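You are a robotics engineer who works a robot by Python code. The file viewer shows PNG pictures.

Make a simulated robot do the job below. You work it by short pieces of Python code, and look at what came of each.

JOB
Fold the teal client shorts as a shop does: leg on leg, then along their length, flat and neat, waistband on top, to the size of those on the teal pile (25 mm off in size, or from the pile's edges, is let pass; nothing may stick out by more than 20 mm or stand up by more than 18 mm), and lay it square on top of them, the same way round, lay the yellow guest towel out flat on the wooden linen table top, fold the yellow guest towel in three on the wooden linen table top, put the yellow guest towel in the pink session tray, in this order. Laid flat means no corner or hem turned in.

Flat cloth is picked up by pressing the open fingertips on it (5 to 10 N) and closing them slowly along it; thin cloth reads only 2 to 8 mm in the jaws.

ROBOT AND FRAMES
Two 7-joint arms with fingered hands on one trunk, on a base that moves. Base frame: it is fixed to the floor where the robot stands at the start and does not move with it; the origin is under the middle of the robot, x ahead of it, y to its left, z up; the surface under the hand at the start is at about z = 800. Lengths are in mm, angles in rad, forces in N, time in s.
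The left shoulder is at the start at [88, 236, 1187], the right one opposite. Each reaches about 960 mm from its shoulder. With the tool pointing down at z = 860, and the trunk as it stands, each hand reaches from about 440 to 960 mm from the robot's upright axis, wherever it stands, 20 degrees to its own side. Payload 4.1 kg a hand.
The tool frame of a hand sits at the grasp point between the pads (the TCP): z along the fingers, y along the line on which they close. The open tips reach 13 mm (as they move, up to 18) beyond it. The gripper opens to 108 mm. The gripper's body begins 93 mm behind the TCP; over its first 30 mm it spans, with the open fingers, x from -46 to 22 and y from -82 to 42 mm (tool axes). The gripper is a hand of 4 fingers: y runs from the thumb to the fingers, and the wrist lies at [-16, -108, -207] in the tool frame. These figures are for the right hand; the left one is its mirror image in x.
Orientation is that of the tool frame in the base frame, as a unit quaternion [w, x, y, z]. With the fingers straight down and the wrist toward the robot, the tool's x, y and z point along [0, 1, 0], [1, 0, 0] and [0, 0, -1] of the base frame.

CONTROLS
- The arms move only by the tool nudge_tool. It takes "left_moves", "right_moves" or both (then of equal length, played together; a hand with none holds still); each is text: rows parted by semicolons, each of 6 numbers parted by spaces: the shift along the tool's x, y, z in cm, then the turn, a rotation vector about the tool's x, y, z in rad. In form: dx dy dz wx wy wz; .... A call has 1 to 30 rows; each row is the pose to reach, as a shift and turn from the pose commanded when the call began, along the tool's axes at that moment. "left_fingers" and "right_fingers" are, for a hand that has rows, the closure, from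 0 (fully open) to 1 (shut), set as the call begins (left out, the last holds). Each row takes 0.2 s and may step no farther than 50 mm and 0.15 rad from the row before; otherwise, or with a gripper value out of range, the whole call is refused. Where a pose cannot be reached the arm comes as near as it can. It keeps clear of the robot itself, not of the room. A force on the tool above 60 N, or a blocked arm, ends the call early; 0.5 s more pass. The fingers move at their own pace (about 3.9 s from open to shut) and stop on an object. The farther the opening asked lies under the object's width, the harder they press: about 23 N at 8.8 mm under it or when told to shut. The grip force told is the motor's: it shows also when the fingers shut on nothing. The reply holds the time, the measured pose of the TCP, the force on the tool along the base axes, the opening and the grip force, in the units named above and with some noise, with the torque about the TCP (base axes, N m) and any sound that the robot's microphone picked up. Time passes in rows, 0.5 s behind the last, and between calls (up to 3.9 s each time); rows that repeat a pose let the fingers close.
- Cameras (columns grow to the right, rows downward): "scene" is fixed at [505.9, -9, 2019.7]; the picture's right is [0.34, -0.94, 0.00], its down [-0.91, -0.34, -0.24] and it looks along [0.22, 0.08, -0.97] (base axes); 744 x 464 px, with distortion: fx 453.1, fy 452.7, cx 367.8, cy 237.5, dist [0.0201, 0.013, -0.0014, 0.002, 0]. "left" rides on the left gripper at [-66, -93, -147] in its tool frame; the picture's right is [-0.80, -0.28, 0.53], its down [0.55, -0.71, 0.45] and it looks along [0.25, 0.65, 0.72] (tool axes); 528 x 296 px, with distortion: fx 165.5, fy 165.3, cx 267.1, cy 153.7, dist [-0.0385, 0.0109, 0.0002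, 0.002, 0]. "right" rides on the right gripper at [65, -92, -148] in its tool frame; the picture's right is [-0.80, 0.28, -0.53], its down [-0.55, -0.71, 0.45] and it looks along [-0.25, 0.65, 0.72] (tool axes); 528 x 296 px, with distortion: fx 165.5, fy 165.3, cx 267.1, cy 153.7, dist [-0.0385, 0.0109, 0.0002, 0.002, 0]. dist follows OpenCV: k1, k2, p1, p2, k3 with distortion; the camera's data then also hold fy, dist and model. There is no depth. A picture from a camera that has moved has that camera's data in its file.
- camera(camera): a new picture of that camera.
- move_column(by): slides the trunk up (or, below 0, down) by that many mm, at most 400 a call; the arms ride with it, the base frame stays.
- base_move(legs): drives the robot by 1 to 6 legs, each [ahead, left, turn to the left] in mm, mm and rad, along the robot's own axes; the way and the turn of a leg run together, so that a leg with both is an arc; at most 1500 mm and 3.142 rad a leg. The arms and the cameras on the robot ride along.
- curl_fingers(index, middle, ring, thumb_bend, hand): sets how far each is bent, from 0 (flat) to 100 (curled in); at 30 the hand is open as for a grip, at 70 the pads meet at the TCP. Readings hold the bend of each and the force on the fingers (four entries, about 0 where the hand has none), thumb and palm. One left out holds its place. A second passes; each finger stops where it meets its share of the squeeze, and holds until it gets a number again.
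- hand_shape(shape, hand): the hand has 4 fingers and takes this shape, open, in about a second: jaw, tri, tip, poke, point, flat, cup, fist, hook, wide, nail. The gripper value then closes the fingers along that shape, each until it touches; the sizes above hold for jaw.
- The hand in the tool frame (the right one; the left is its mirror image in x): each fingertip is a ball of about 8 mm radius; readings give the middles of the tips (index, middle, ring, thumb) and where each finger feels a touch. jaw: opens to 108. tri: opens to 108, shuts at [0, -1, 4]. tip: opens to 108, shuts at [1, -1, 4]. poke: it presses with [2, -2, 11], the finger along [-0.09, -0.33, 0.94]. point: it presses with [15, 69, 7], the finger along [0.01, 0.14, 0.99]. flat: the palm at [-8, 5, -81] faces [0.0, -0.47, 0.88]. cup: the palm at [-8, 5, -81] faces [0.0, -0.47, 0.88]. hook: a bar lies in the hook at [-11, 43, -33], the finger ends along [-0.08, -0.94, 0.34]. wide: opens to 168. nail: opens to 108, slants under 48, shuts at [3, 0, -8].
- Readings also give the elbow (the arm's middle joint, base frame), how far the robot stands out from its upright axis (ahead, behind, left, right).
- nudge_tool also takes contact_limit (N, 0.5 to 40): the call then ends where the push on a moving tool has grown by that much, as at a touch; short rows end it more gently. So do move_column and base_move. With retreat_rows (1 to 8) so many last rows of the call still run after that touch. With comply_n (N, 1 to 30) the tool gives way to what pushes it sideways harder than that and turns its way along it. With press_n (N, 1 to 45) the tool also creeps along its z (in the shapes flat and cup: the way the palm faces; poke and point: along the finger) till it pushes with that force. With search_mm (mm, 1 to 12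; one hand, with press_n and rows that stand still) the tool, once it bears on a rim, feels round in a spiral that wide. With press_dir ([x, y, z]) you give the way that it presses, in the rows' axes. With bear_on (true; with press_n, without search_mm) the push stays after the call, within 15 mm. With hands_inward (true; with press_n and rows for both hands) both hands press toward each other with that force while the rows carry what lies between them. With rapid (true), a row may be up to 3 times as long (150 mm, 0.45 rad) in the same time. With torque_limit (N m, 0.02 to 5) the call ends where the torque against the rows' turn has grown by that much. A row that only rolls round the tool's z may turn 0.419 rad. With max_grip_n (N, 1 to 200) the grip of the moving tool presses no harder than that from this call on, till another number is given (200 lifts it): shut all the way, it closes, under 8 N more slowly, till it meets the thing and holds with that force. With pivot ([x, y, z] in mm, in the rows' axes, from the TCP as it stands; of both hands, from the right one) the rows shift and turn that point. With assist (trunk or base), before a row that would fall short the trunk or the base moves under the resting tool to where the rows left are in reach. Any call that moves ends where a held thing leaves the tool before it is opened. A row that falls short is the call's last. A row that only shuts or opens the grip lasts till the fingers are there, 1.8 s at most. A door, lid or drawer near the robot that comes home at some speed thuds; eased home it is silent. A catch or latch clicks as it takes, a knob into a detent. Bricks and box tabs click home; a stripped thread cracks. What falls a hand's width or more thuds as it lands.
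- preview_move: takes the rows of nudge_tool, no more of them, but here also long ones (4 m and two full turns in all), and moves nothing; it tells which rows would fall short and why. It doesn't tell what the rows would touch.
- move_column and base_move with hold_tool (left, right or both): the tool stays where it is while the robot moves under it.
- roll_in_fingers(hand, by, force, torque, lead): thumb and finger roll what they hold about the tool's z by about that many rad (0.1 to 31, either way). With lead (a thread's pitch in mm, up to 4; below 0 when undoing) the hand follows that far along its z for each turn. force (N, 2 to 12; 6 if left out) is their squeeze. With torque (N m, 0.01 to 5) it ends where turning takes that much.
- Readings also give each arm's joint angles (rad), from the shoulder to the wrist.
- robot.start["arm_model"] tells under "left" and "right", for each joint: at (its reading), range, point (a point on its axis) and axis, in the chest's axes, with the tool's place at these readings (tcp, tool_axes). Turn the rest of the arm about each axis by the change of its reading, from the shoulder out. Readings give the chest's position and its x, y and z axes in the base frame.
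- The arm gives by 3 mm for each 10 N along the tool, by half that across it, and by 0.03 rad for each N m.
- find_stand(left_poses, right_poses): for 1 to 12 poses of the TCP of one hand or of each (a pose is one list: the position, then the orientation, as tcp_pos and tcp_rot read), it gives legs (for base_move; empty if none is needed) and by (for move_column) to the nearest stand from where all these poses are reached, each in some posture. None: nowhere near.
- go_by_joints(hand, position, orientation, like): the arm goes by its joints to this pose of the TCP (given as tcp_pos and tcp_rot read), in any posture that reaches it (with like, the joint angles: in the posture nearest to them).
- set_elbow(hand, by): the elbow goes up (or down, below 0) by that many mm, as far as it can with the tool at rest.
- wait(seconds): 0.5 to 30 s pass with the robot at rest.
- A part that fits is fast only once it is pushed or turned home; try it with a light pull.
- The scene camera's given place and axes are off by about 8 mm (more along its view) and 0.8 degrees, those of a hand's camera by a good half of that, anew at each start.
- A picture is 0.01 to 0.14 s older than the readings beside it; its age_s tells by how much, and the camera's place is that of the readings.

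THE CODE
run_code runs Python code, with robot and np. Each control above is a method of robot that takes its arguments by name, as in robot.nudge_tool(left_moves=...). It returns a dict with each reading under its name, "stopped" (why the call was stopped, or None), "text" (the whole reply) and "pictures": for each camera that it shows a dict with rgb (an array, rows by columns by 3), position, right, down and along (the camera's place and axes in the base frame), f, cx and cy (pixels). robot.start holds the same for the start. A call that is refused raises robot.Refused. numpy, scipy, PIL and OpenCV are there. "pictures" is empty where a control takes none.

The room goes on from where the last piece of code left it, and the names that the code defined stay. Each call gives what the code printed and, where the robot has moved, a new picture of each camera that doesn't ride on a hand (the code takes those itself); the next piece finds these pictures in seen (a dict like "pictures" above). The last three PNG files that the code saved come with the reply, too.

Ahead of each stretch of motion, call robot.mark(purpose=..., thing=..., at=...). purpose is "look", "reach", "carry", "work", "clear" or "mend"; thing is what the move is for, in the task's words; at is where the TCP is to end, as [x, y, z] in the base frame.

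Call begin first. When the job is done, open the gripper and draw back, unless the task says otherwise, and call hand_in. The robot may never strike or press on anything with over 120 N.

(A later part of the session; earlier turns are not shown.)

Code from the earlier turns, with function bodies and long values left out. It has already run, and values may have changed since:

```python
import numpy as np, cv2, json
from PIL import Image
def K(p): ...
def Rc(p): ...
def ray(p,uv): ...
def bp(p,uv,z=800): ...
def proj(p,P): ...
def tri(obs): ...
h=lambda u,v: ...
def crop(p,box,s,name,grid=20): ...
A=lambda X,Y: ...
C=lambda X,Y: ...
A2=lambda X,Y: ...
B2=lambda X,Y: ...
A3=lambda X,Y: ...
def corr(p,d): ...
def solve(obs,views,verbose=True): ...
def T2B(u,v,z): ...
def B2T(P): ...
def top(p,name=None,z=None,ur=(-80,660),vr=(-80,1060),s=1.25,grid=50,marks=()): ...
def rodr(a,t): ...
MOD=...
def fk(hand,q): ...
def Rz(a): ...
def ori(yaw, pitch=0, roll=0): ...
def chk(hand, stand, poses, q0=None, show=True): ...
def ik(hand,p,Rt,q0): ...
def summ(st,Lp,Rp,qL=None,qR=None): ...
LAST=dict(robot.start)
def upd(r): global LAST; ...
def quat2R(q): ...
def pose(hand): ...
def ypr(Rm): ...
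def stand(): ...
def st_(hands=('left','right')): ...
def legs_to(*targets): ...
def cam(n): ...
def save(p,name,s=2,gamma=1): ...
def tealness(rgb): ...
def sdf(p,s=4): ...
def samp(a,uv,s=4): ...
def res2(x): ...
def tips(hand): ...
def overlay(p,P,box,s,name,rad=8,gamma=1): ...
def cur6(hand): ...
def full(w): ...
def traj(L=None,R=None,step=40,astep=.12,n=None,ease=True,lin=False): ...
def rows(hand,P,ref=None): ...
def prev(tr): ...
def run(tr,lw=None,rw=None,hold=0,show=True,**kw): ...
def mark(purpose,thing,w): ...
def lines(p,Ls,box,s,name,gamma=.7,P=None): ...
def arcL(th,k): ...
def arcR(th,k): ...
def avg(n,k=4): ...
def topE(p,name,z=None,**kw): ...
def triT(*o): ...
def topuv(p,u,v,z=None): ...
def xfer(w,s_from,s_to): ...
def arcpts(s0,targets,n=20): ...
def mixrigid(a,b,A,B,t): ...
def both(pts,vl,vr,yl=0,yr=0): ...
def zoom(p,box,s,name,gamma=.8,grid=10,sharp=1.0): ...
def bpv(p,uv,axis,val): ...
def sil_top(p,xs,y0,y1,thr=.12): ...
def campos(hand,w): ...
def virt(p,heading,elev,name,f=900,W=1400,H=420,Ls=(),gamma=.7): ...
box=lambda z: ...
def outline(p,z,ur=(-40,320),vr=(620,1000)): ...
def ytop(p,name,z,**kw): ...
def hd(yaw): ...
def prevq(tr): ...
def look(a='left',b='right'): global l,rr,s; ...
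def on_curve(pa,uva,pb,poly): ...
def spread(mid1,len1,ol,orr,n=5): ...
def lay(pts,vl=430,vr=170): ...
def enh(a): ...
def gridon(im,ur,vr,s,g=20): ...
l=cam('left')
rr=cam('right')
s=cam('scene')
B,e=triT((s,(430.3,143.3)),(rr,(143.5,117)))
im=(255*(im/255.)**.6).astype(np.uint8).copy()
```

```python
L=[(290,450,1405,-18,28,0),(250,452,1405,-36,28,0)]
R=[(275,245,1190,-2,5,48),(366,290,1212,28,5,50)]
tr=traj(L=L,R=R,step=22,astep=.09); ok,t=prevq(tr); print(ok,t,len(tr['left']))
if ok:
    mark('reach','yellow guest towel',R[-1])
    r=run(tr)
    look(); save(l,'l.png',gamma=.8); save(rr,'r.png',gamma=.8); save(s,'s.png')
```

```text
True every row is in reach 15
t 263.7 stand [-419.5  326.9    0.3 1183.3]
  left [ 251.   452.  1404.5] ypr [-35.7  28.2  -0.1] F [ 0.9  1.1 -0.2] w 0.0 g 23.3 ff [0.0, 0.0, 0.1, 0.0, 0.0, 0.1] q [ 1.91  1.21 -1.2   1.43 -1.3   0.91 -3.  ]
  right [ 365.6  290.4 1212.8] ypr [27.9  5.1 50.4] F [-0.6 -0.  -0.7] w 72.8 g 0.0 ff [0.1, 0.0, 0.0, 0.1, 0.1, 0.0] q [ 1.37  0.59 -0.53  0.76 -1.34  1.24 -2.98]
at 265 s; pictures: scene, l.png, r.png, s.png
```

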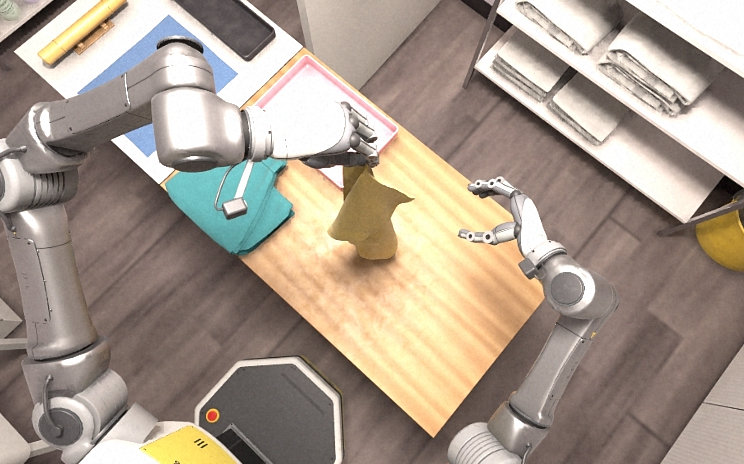

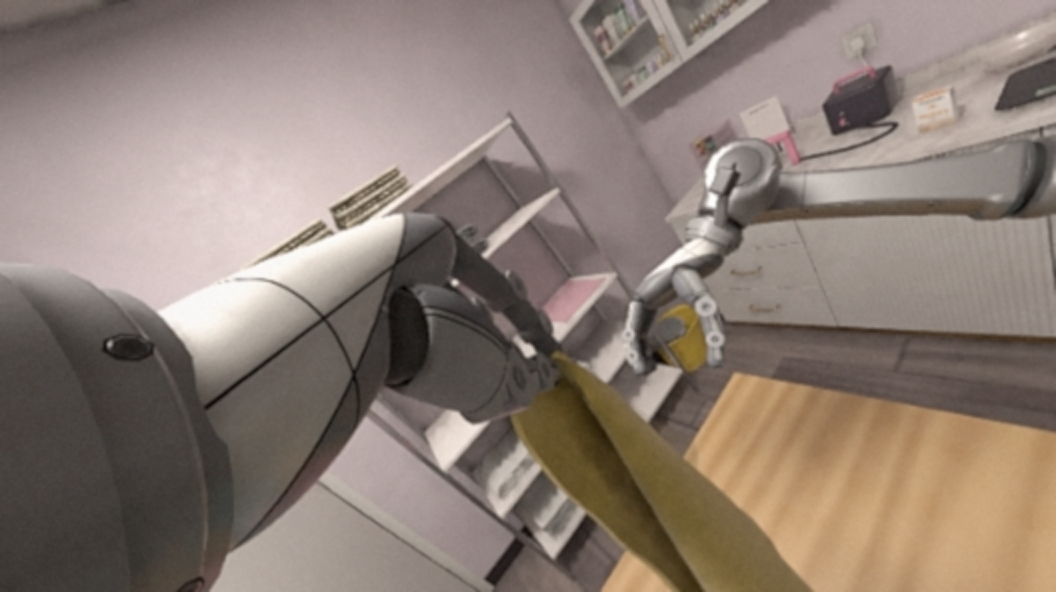

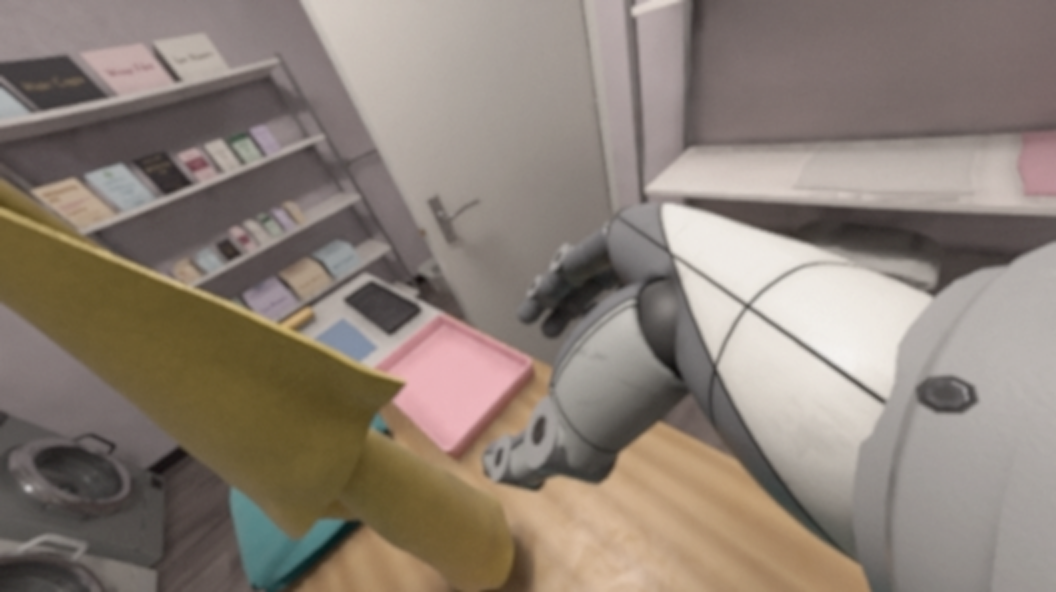

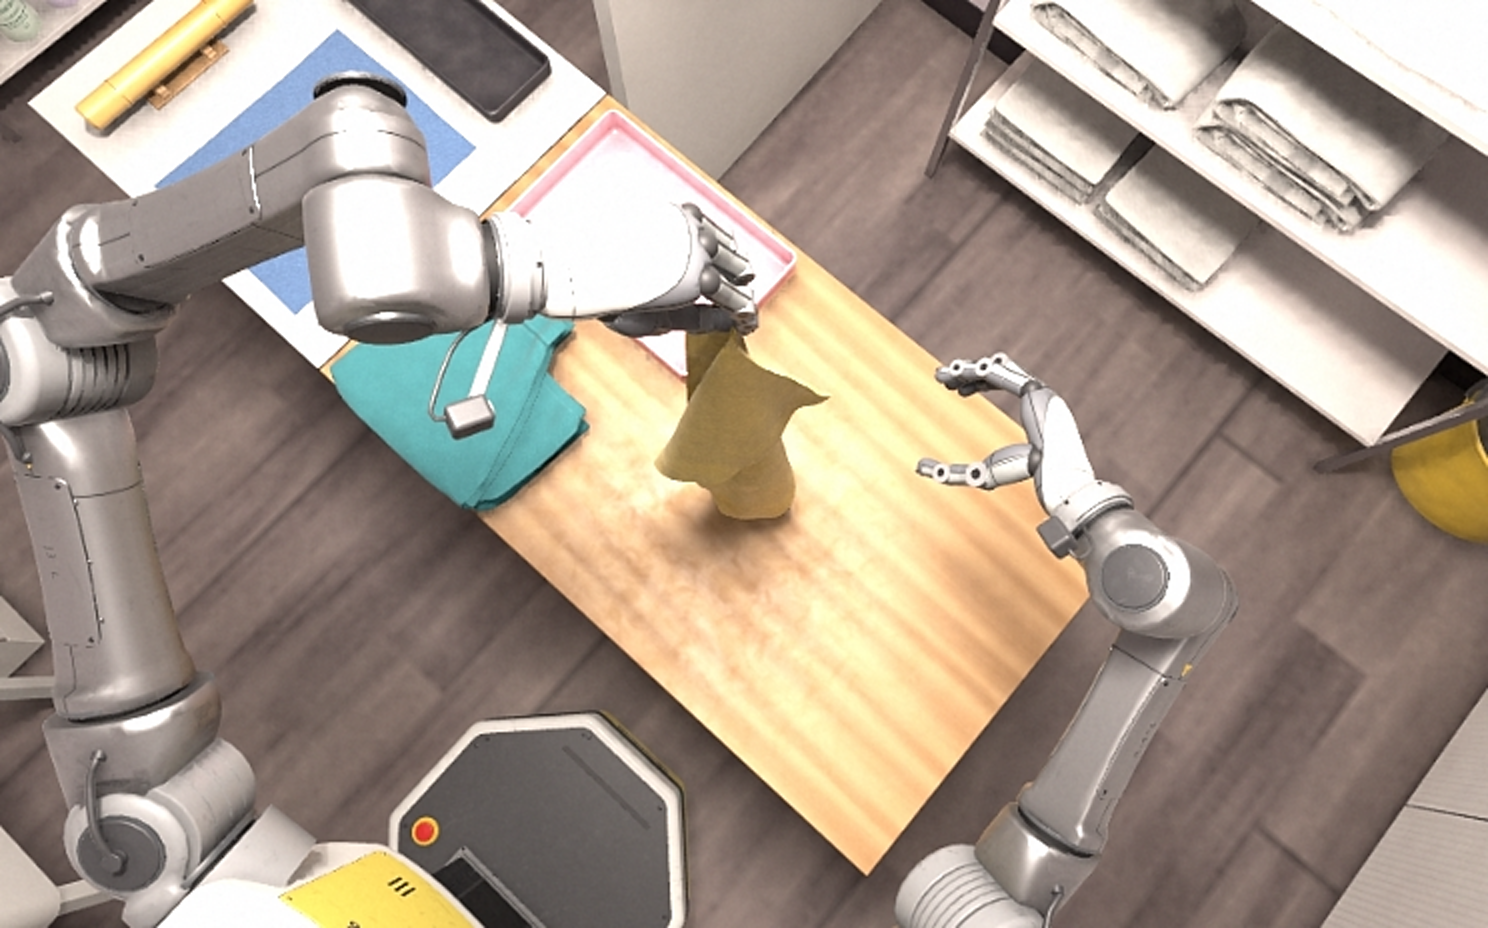

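```python
look()
zoom(s,(360,165,430,245),13,'zs.png',gamma=.9); zoom(rr,(110,130,230,260),8,'zr.png',gamma=.7,sharp=1.2,grid=10)
```

```text
at 265 s; pictures: zs.png, zr.png
```

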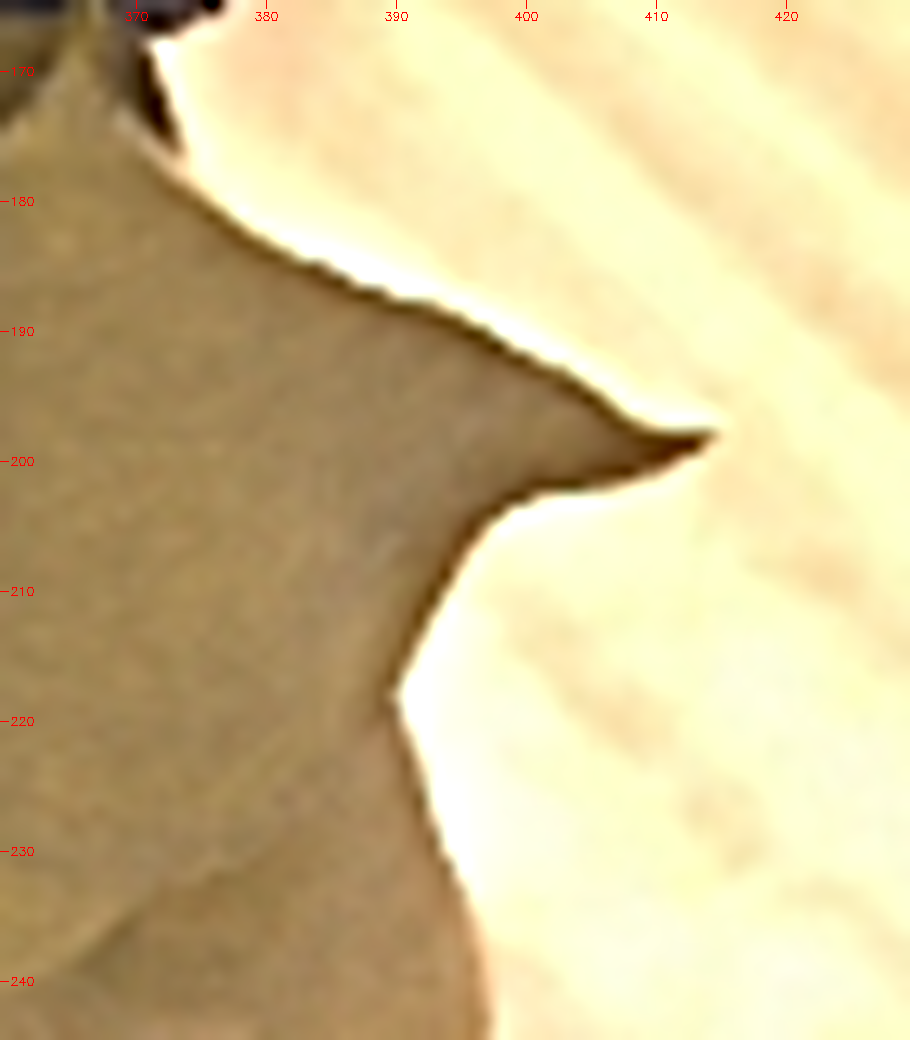

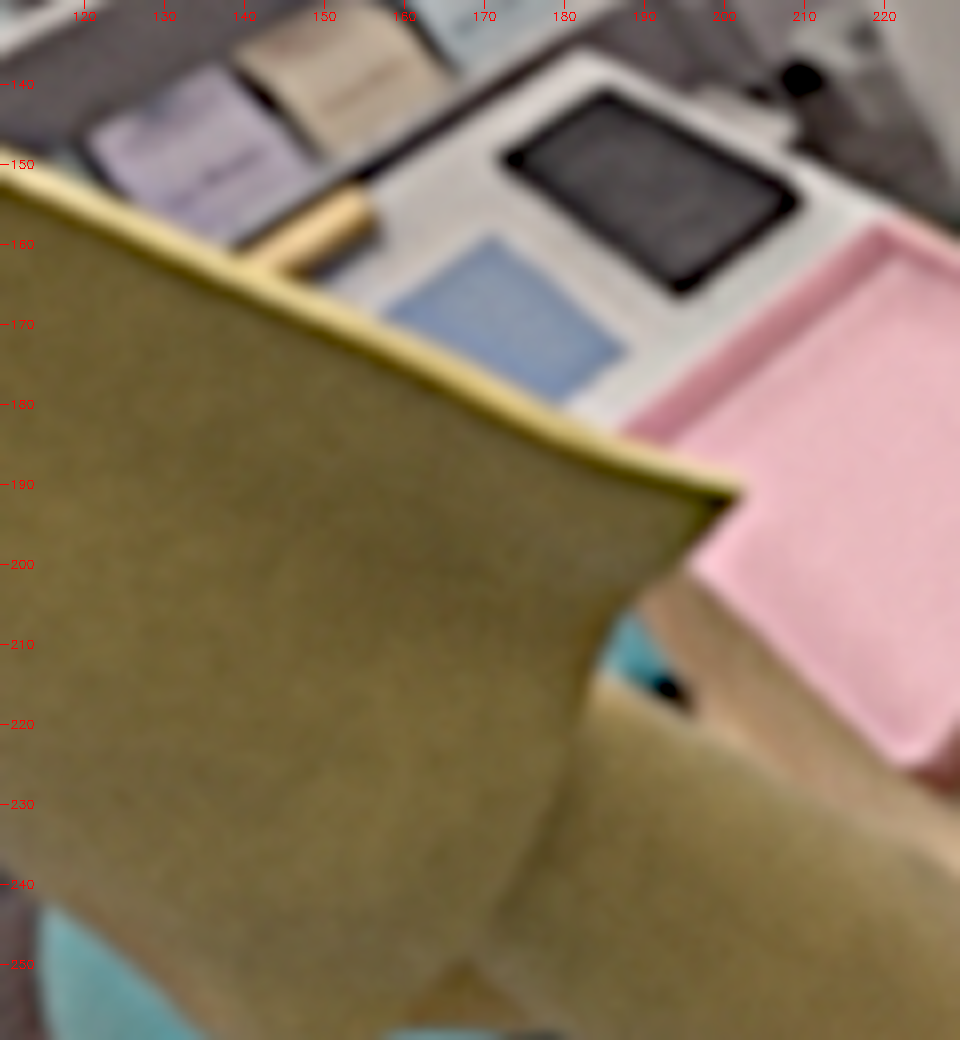

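```python
B,e=triT((s,(414.8,197.8)),(rr,(202.5,191.3))); print('B',B,e,np.linalg.norm(B-cur6('left')[:3]))
def match(sp,poly):
    poly=np.array(poly,float); t=np.r_[0,np.cumsum(np.linalg.norm(np.diff(poly,axis=0),axis=1))]; tt=np.linspace(0,t[-1],200)
    Q=np.c_[np.interp(tt,t,poly[:,0]),np.interp(tt,t,poly[:,1])]
    for q in sp:
        best=min(((np.abs(triT((s,q),(rr,x))[1]).sum(),i) for i,x in enumerate(Q[::2])))
        print(q,triT((s,q),(rr,Q[::2][best[1]]))[0],Q[::2][best[1]].round(0),round(best[0],1))
match([(408.5,197),(403,193),(393,188),(382,184)],[(202.5,191),(190,187.5),(180,184),(160,173.5),(140,163.5),(110,150),(60,128)])
match([(408,201.3),(400,203),(396,206),(391,216)],[(202.5,191.3),(196,199.5),(187,206.5),(183.5,215),(181,225),(177,234),(170,246)])
print(cur6('right'))
```

```text
B [ 325.9  386.2 1185.8] [[0.2, -0.4], [-0.3, 0.5]] 240.330982788145
(408.5, 197) [ 310.5  392.2 1215.1] [180. 184.] 2.3
(403, 193) [ 311.4  405.9 1206.8] [180. 184.] 0.8
(393, 188) [ 311.4  429.2 1192. ] [180. 184.] 1.4
(382, 184) [ 310.2  454.  1175.7] [180. 184.] 4.1
(408, 201.3) [ 313.3  392.3 1178.1] [196. 200.] 0.2
(400, 203) [ 302.8  402.7 1170.6] [190. 204.] 0.0
(396, 206) [ 294.2  405.2 1166.6] [186. 209.] 0.0
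(391, 216) [ 275.3  400.9 1154.1] [181. 225.] 0.3
[ 365.62298913  290.36819574 1212.8          27.93414666    5.10882102   50.38112048]
at 265 s; pictures: none, as the robot has not moved
```

```python
w=(312,399,1194,28,5,50)
tr=traj(R=[(342,350,1204,28,5,50),w],step=20); ok,t=prevq(tr); print(ok,t,len(tr['right']))
if ok:
    mark('reach','yellow guest towel',w)
    r=run(tr,rw=48)
    look(); zoom(rr,(180,110,340,270),6,'zr.png',gamma=.7); zoom(s,(360,165,450,245),11,'zs.png')
```

```text
True every row is in reach 8
t 267.8 stand [-419.5  326.9    0.3 1183.3]
  right [ 311.8  398.9 1193.4] ypr [28.1  5.1 49.9] F [-1.1  0.3  0.8] w 48.6 g 0.0 ff [0.0, 0.0, 0.0, 0.0, 0.0, 0.0] q [ 1.32  0.53 -0.61  1.05 -1.46  1.08 -2.7 ]
at 268 s; pictures: scene, zr.png, zs.png
```

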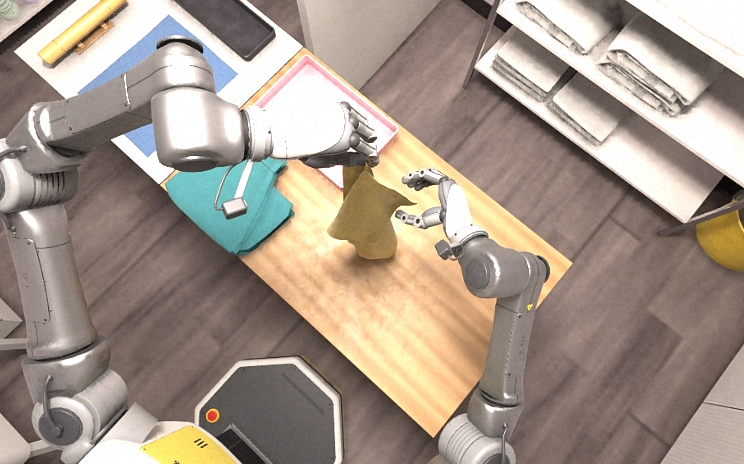

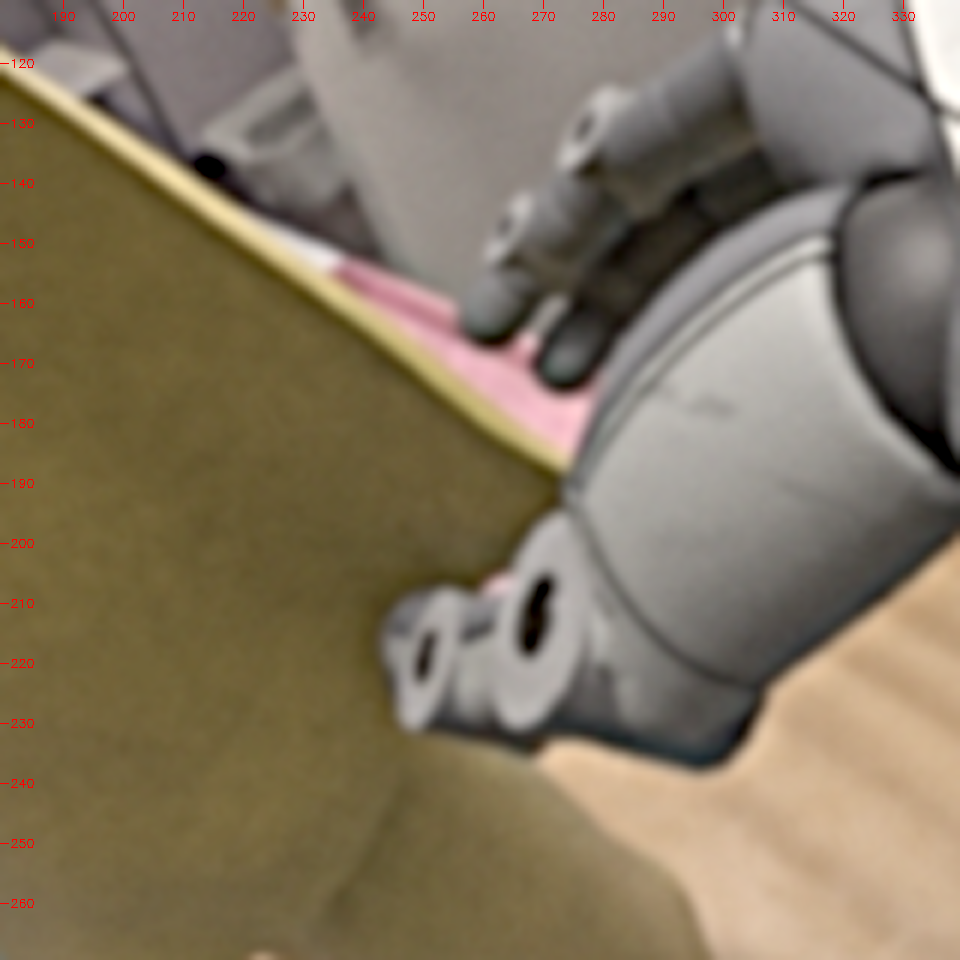

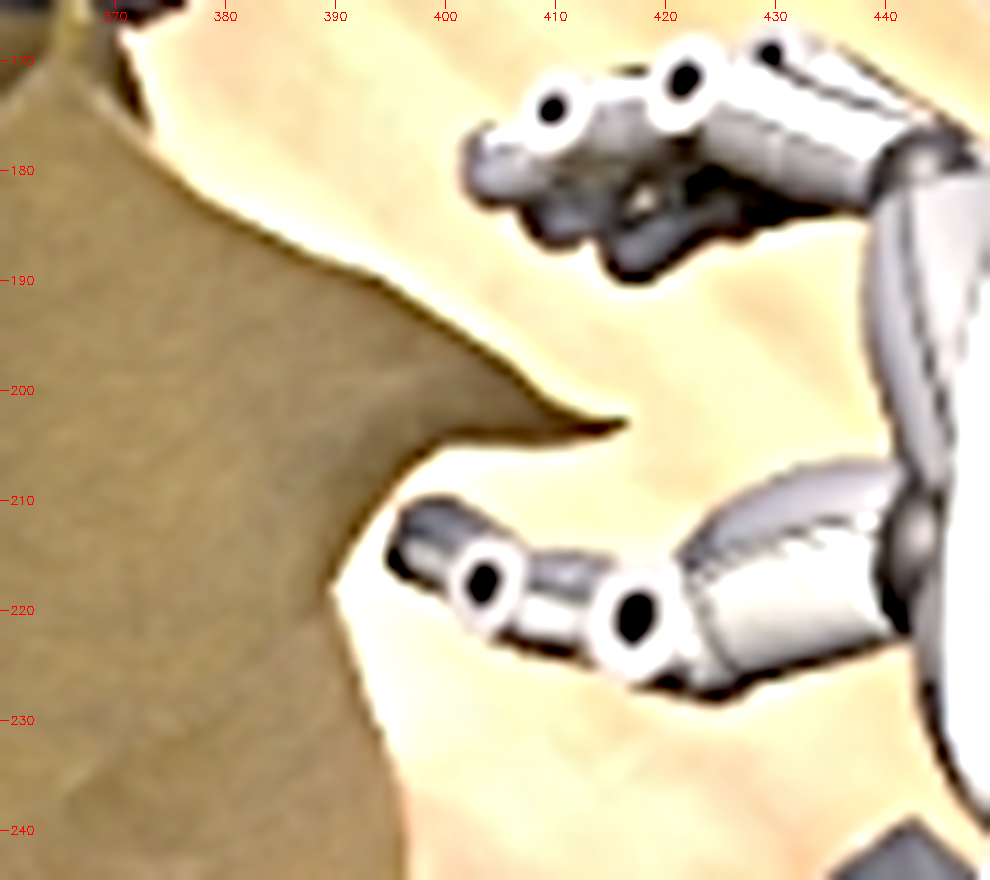

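```python
mark('work','yellow guest towel',w)
r=upd(robot.nudge_tool(right_moves='0 0 0 0 0 0',right_fingers=1.0)); st_(('right',))
print(LAST['right_fingertips'], np.linalg.norm(cur6('left')[:3]-cur6('right')[:3]))
look(); zoom(rr,(180,110,340,270),6,'zr.png',gamma=.7); zoom(s,(345,145,450,245),9,'zs.png'); save(l,'l.png',gamma=.8)
```

```text
t 271.1 stand [-419.5  326.9    0.3 1183.3]
  right [ 311.8  398.9 1193.5] ypr [28.1  5.1 49.9] F [-1.4  0.4  0.9] w 0.0 g 22.7 ff [0.0, 0.0, 0.0, 0.0, 0.0, 0.0] q [ 1.32  0.53 -0.61  1.05 -1.46  1.08 -2.7 ]
[[9.7, 2.9, 5.4], [-9.1, 2.9, 3.4], [-28.2, 1.0, 1.1], [0.7, -9.6, 3.0]] 225.81605345944735
at 273 s; pictures: scene, zr.png, zs.png, l.png
```

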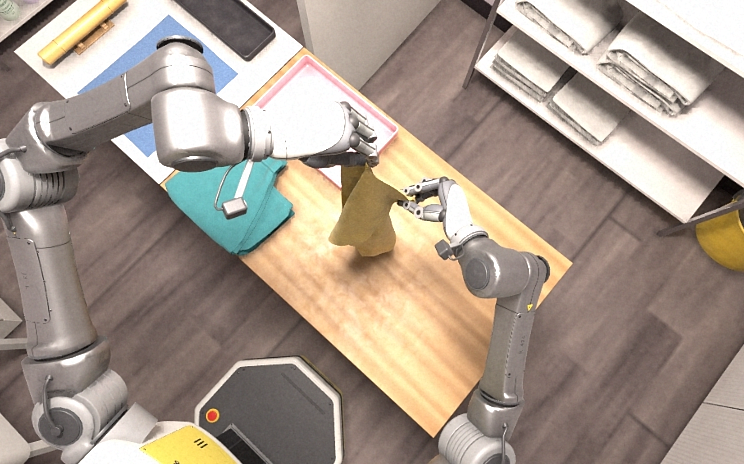

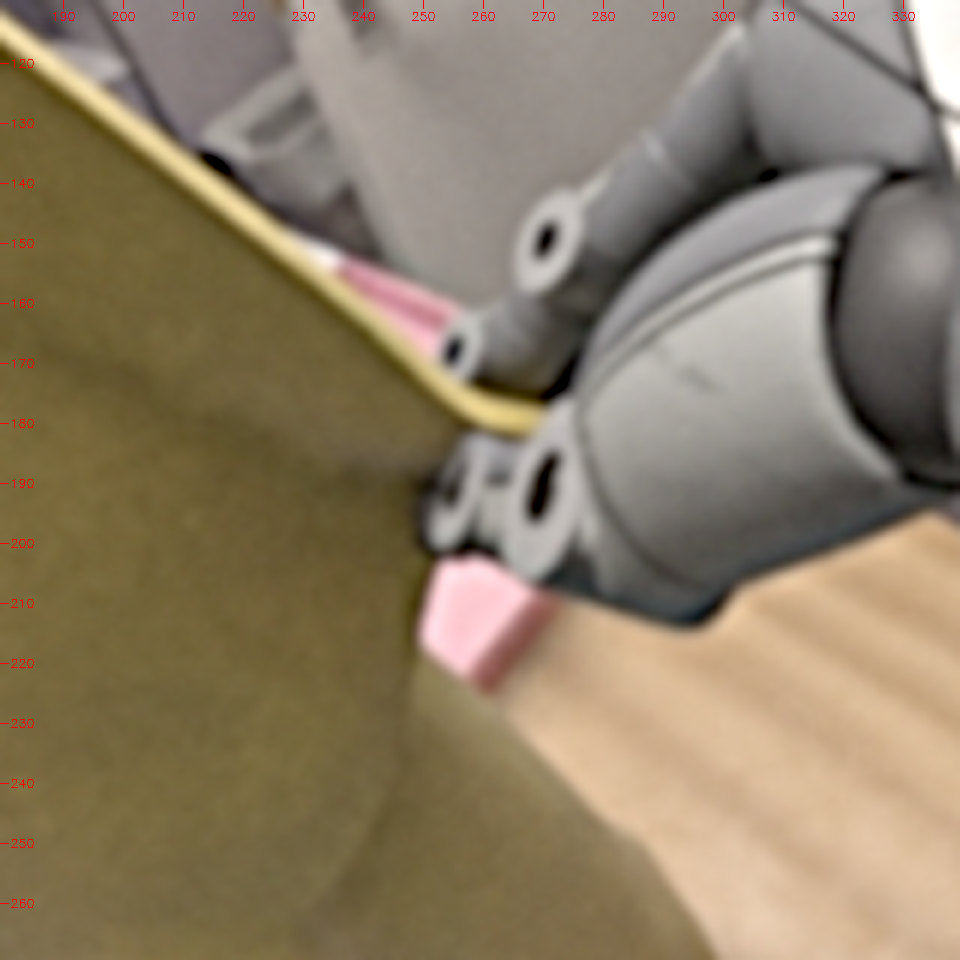

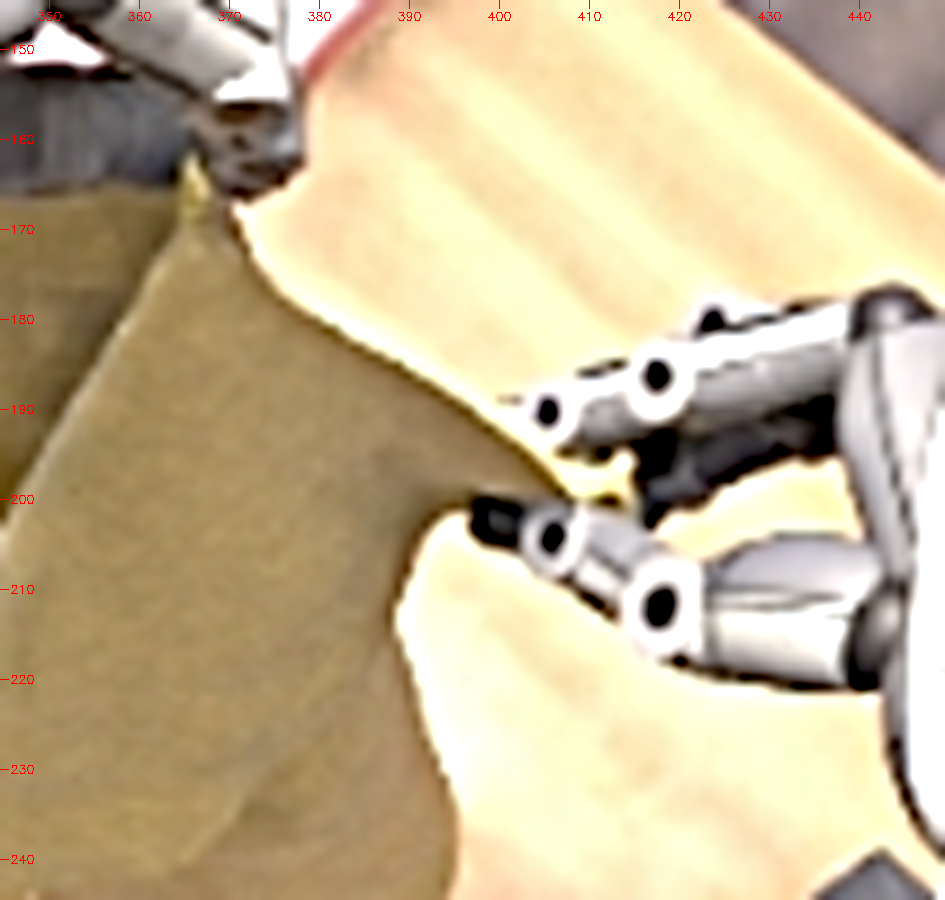

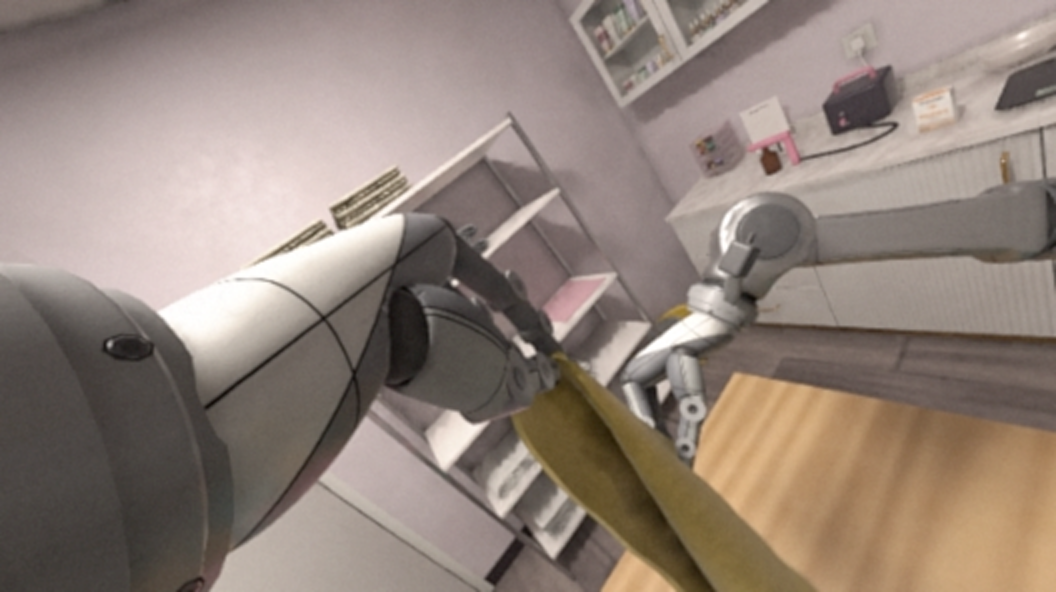

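```python
import time
from scipy.interpolate import PchipInterpolator
def sim(paths,ells,mus,Lh=481.,T=7.,N=61,snap=6):
    # paths: list of arrays (k,3)=(u,height of nip over table,pitch); vectorised over cases; mm, s
    M=len(paths); g=9810.; ds=Lh/(N-1); dt=1.3e-4; ks=g*Lh/0.004
    ell=np.array(ells,float)[:,None]; mu=np.array(mus,float)[:,None]
    ns=int(T/dt); f=np.linspace(0,1,400); PP=[]
    for P in paths:
        P=np.array(P,float); t=np.r_[0,np.cumsum(np.linalg.norm(np.diff(P[:,:2],axis=0),axis=1)+1e-3)]
        PP.append(PchipInterpolator(t/t[-1],P)(f))
    PP=np.array(PP)
    X=(PP[:,0,0,None]+1j*(PP[:,0,1,None]-ds*np.arange(N))).astype(complex); V=np.zeros_like(X); out=[]
    for k in range(ns):
        a=min(1,max(0,(k*dt-.4)/(T-1.0)))*399; i=min(int(a),398); p=PP[:,i]+(PP[:,i+1]-PP[:,i])*(a-i)
        X[:,0]=p[:,0]+1j*p[:,1]; 
        D=np.diff(X,axis=1); ln=np.abs(D); t=D/ln
        F=np.zeros_like(X); fs=ks*(ln/ds-1)*t; F[:,:-1]+=fs; F[:,1:]-=fs
        t0=(-1j*np.exp(1j*np.radians(p[:,2])))[:,None]
        th=np.angle(t*np.conj(np.concatenate([t0,t[:,:-1]],1))); Mo=g*ell**3*th/ds
        sh=(Mo-np.concatenate([Mo[:,1:],np.zeros((M,1))],1))/ds*1j*t
        F[:,1:]-=sh; F[:,:-1]+=sh
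        V+=dt*(F/ds-1j*g-6*V)
        V[:,1:-1]+=0.02*(V[:,2:]+V[:,:-2]-2*V[:,1:-1])
        zn=X.imag+dt*V.imag; J=np.maximum(0,-zn/dt); vx=V.real; vx=vx-np.clip(vx,-mu*J,mu*J)
        V=vx+1j*(V.imag+J); V[:,0]=0; X=X+dt*V
        if (k+1)%(ns//snap)==0: out.append(X.copy())
    return out
t0=time.time()
P1=[(520,542,33),(568,497,42),(528,458,40),(470,429,38),(405,382,35)]
cases=[(e,m) for e in (10,14,18) for m in (.3,.5,.8)]
o=sim([P1]*9,[c[0] for c in cases],[c[1] for c in cases],T=4.)
for c,x in zip(cases,o[-1]): print(c,'tip',x[-1].real.round(0),'liftoff',x[np.argmax(x.imag<1)].real.round(0),'sil',(60+(x.real-60)*(1208/(1208-x.imag))).min().round(0))
print(time.time()-t0)
```

```text
(10, 0.3) tip 564.0 liftoff 484.0 sil 461.0
(10, 0.5) tip 577.0 liftoff 505.0 sil 473.0
(10, 0.8) tip 579.0 liftoff 507.0 sil 475.0
(14, 0.3) tip 565.0 liftoff 485.0 sil 461.0
(14, 0.5) tip 575.0 liftoff 503.0 sil 471.0
(14, 0.8) tip 576.0 liftoff 504.0 sil 472.0
(18, 0.3) tip 564.0 liftoff 492.0 sil 460.0
(18, 0.5) tip 575.0 liftoff 503.0 sil 471.0
(18, 0.8) tip 575.0 liftoff 503.0 sil 470.0
2.571039915084839
at 273 s; pictures: none, as the robot has not moved
```

```python
def ev(x):
    u=x.real; n=len(u); i1=n//2+np.argmin(u[n//2:]); i2=np.argmax(u[:i1])
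    return dict(tip=round(u[-1]),f1=round(u[i1]),f2=round(u[i2]),nip=round(u[0]),hmax=round(x.imag[6:].max()))
def mk(a1,h1,a2,h2,ue):
    return [(8,525,25),(-5,482,25),(-50,450,25),(-105,402,25),(a1,h1,22),(a1+12,h1-42,18),((a1+a2)/2,(h1+h2)/2-22,10),(a2,h2,10),(a2-14,h2-40,16),((a2+ue)/2,h2/2-6,24),(ue,24,28)]
opts=[(-165,325,-5,160,-152),(-175,320,5,155,-152),(-185,320,15,155,-152),(-175,300,5,140,-152),(-165,300,-5,140,-152),(-190,300,20,140,-152)]
cs=[(e,m) for e,m in ((11,.45),(11,.8),(16,.6))]
paths=[mk(*o_) for o_ in opts for c in cs]
o=sim(paths,[c[0] for o_ in opts for c in cs],[c[1] for o_ in opts for c in cs],T=8.,snap=12)
for i,o_ in enumerate(opts):
    print(o_,[ev(o[-1][i*3+j]) for j in range(3)])
def draw(o,idx,name):
    im=np.full((600,340*len(idx),3),255,np.uint8)
    for k,i in enumerate(idx):
        for j,X in enumerate(o):
            q=np.c_[X[i].real+250+340*k,580-X[i].imag].round().astype(np.int32); cv2.polylines(im,[q],False,(int(255*j/len(o)),0,int(255-255*j/len(o))),1)
    Image.fromarray(im).save(name)
draw(o,[3,4,5],'sim.png')
```

```text
(-165, 325, -5, 160, -152) [{'tip': 8, 'f1': -177, 'f2': -28, 'nip': -152, 'hmax': 9}, {'tip': 8, 'f1': -183, 'f2': -34, 'nip': -152, 'hmax': 9}, {'tip': 8, 'f1': -175, 'f2': -30, 'nip': -152, 'hmax': 14}]
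(-175, 320, 5, 155, -152) [{'tip': 8, 'f1': -176, 'f2': -27, 'nip': -152, 'hmax': 9}, {'tip': 8, 'f1': -181, 'f2': -31, 'nip': -152, 'hmax': 9}, {'tip': 8, 'f1': -174, 'f2': -29, 'nip': -152, 'hmax': 14}]
(-185, 320, 15, 155, -152) [{'tip': 8, 'f1': -173, 'f2': -23, 'nip': -152, 'hmax': 9}, {'tip': 8, 'f1': -176, 'f2': -26, 'nip': -152, 'hmax': 9}, {'tip': 8, 'f1': -170, 'f2': -25, 'nip': -152, 'hmax': 14}]
(-175, 300, 5, 140, -152) [{'tip': 8, 'f1': -184, 'f2': -36, 'nip': -152, 'hmax': 9}, {'tip': 8, 'f1': -187, 'f2': -37, 'nip': -152, 'hmax': 9}, {'tip': 8, 'f1': -182, 'f2': -37, 'nip': -152, 'hmax': 14}]
(-165, 300, -5, 140, -152) [{'tip': 8, 'f1': -189, 'f2': -39, 'nip': -152, 'hmax': 9}, {'tip': 8, 'f1': -192, 'f2': -43, 'nip': -152, 'hmax': 9}, {'tip': 8, 'f1': -186, 'f2': -41, 'nip': -152, 'hmax': 14}]
(-190, 300, 20, 140, -152) [{'tip': 8, 'f1': -176, 'f2': -27, 'nip': -152, 'hmax': 9}, {'tip': 8, 'f1': -182, 'f2': -32, 'nip': -152, 'hmax': 9}, {'tip': 8, 'f1': -175, 'f2': -30, 'nip': -152, 'hmax': 14}]
at 273 s; pictures: sim.png
```

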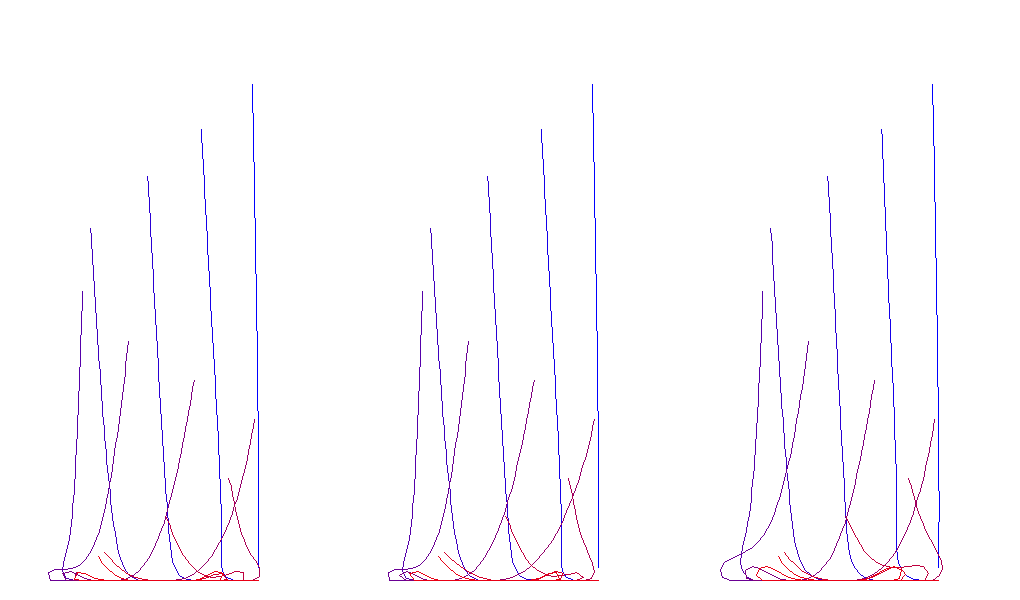

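```python
def mk(a1,h1,a2,h2,ue,sag=15):
    return [(8,525,25),(-5,482,25),(-50,450,25),(-100,405,25),(a1,h1,22),(a1+18,h1-38,18),((a1+a2)/2+5,(h1+h2)/2-sag,10),(a2,h2,10),(a2-16,h2-40,16),((a2+ue)/2,h2/2-2,24),(ue,26,28)]
opts=[(-140,350,20,175,-141),(-145,345,30,170,-141),(-150,340,40,160,-141),(-135,350,10,185,-141),(-145,345,20,165,-141),(-150,335,30,160,-141)]
paths=[mk(*o_) for o_ in opts for c in cs]
o=sim(paths,[c[0] for o_ in opts for c in cs],[c[1] for o_ in opts for c in cs],T=8.,snap=12)
for i,o_ in enumerate(opts):
    print(o_,[list(ev(o[-1][i*3+j]).values()) for j in range(3)])
draw(o,[3,4,5],'sim.png')
```

```text
(-140, 350, 20, 175, -141) [[8, -158, -2, -141, 9], [8, -160, -5, -141, 9], [8, -156, -4, -141, 13]]
(-145, 345, 30, 170, -141) [[8, -156, -1, -141, 9], [8, -160, -7, -141, 8], [8, -154, -3, -141, 14]]
(-150, 340, 40, 160, -141) [[8, -158, -1, -141, 9], [8, -160, -7, -141, 8], [8, -156, -4, -141, 13]]
(-135, 350, 10, 185, -141) [[8, -157, -1, -141, 9], [7, -159, -2, -141, 9], [8, -154, -3, -141, 14]]
(-145, 345, 20, 165, -141) [[8, -161, -9, -141, 9], [8, -166, -9, -141, 9], [8, -159, -10, -141, 14]]
(-150, 335, 30, 160, -141) [[8, -160, -8, -141, 8], [8, -166, -9, -141, 9], [8, -159, -9, -141, 14]]
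at 273 s; pictures: sim.png
```

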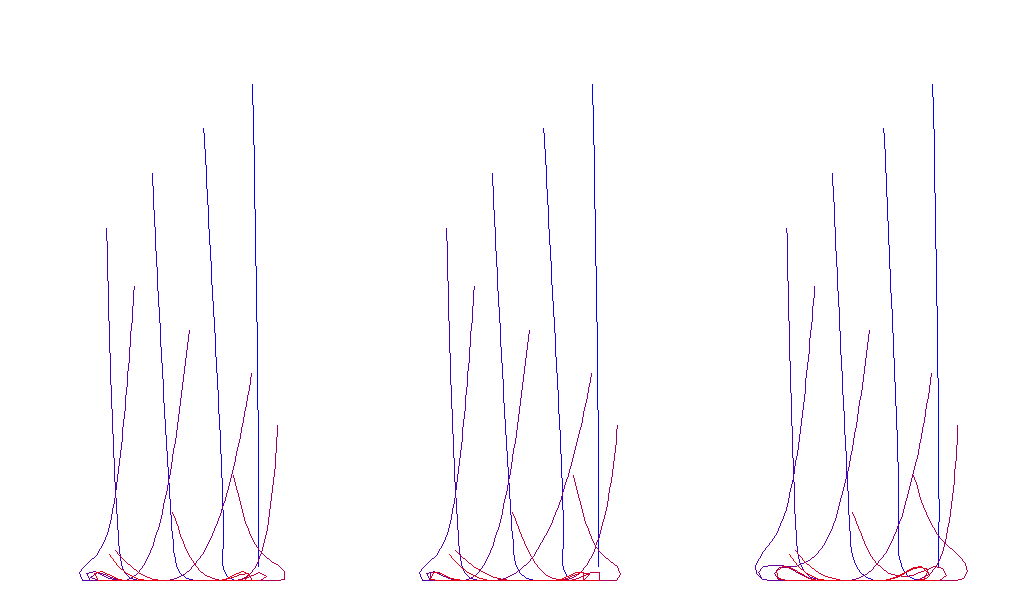

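```python
a0=cur6('left'); b0=cur6('right')
L,R=spread((338,283,1340),225,(0,25,0),(0,25,0))
tr=traj(L=L,R=R,step=22,astep=.1)
ok,t=prevq(tr); print(ok,t,len(tr['left']))
if ok:
    mark('carry','yellow guest towel',R[-1])
    r=run(tr)
    print(LAST['left_fingertips'],LAST['right_fingertips'])
    look(); save(l,'l.png',gamma=.8); save(rr,'r.png',gamma=.8); save(s,'s.png')
```

```text
True every row is in reach 16
t 277.6 stand [-419.5  326.9    0.3 1181.9]
  left [ 337.8  394.6 1340.9] ypr [-0.2 25.1  0.1] F [ 0.9  1.5 -0.4] w 0.0 g 22.9 ff [0.0, 0.0, 0.0, 0.0, 0.0, 0.0] q [ 2.11  0.87 -1.48  1.3  -1.87  1.14 -2.14]
  right [ 338.5  171.  1340.3] ypr [-0.  25.2 -0. ] F [-1.3 -0.2  0.9] w 0.0 g 23.1 ff [0.0, 0.0, 0.1, 0.1, 0.1, 0.0] q [ 1.73  0.98 -0.88  1.4  -2.12  1.38 -2.38]
[[-8.9, 11.9, 4.0], [11.9, 2.2, 4.9], [26.7, 0.8, 1.2], [-4.2, 0.7, 1.1]] [[9.7, 2.9, 5.4], [-8.6, 4.6, 4.9], [-28.2, 1.0, 1.1], [1.1, -7.6, 3.8]]
at 281 s; pictures: scene, l.png, r.png, s.png
```

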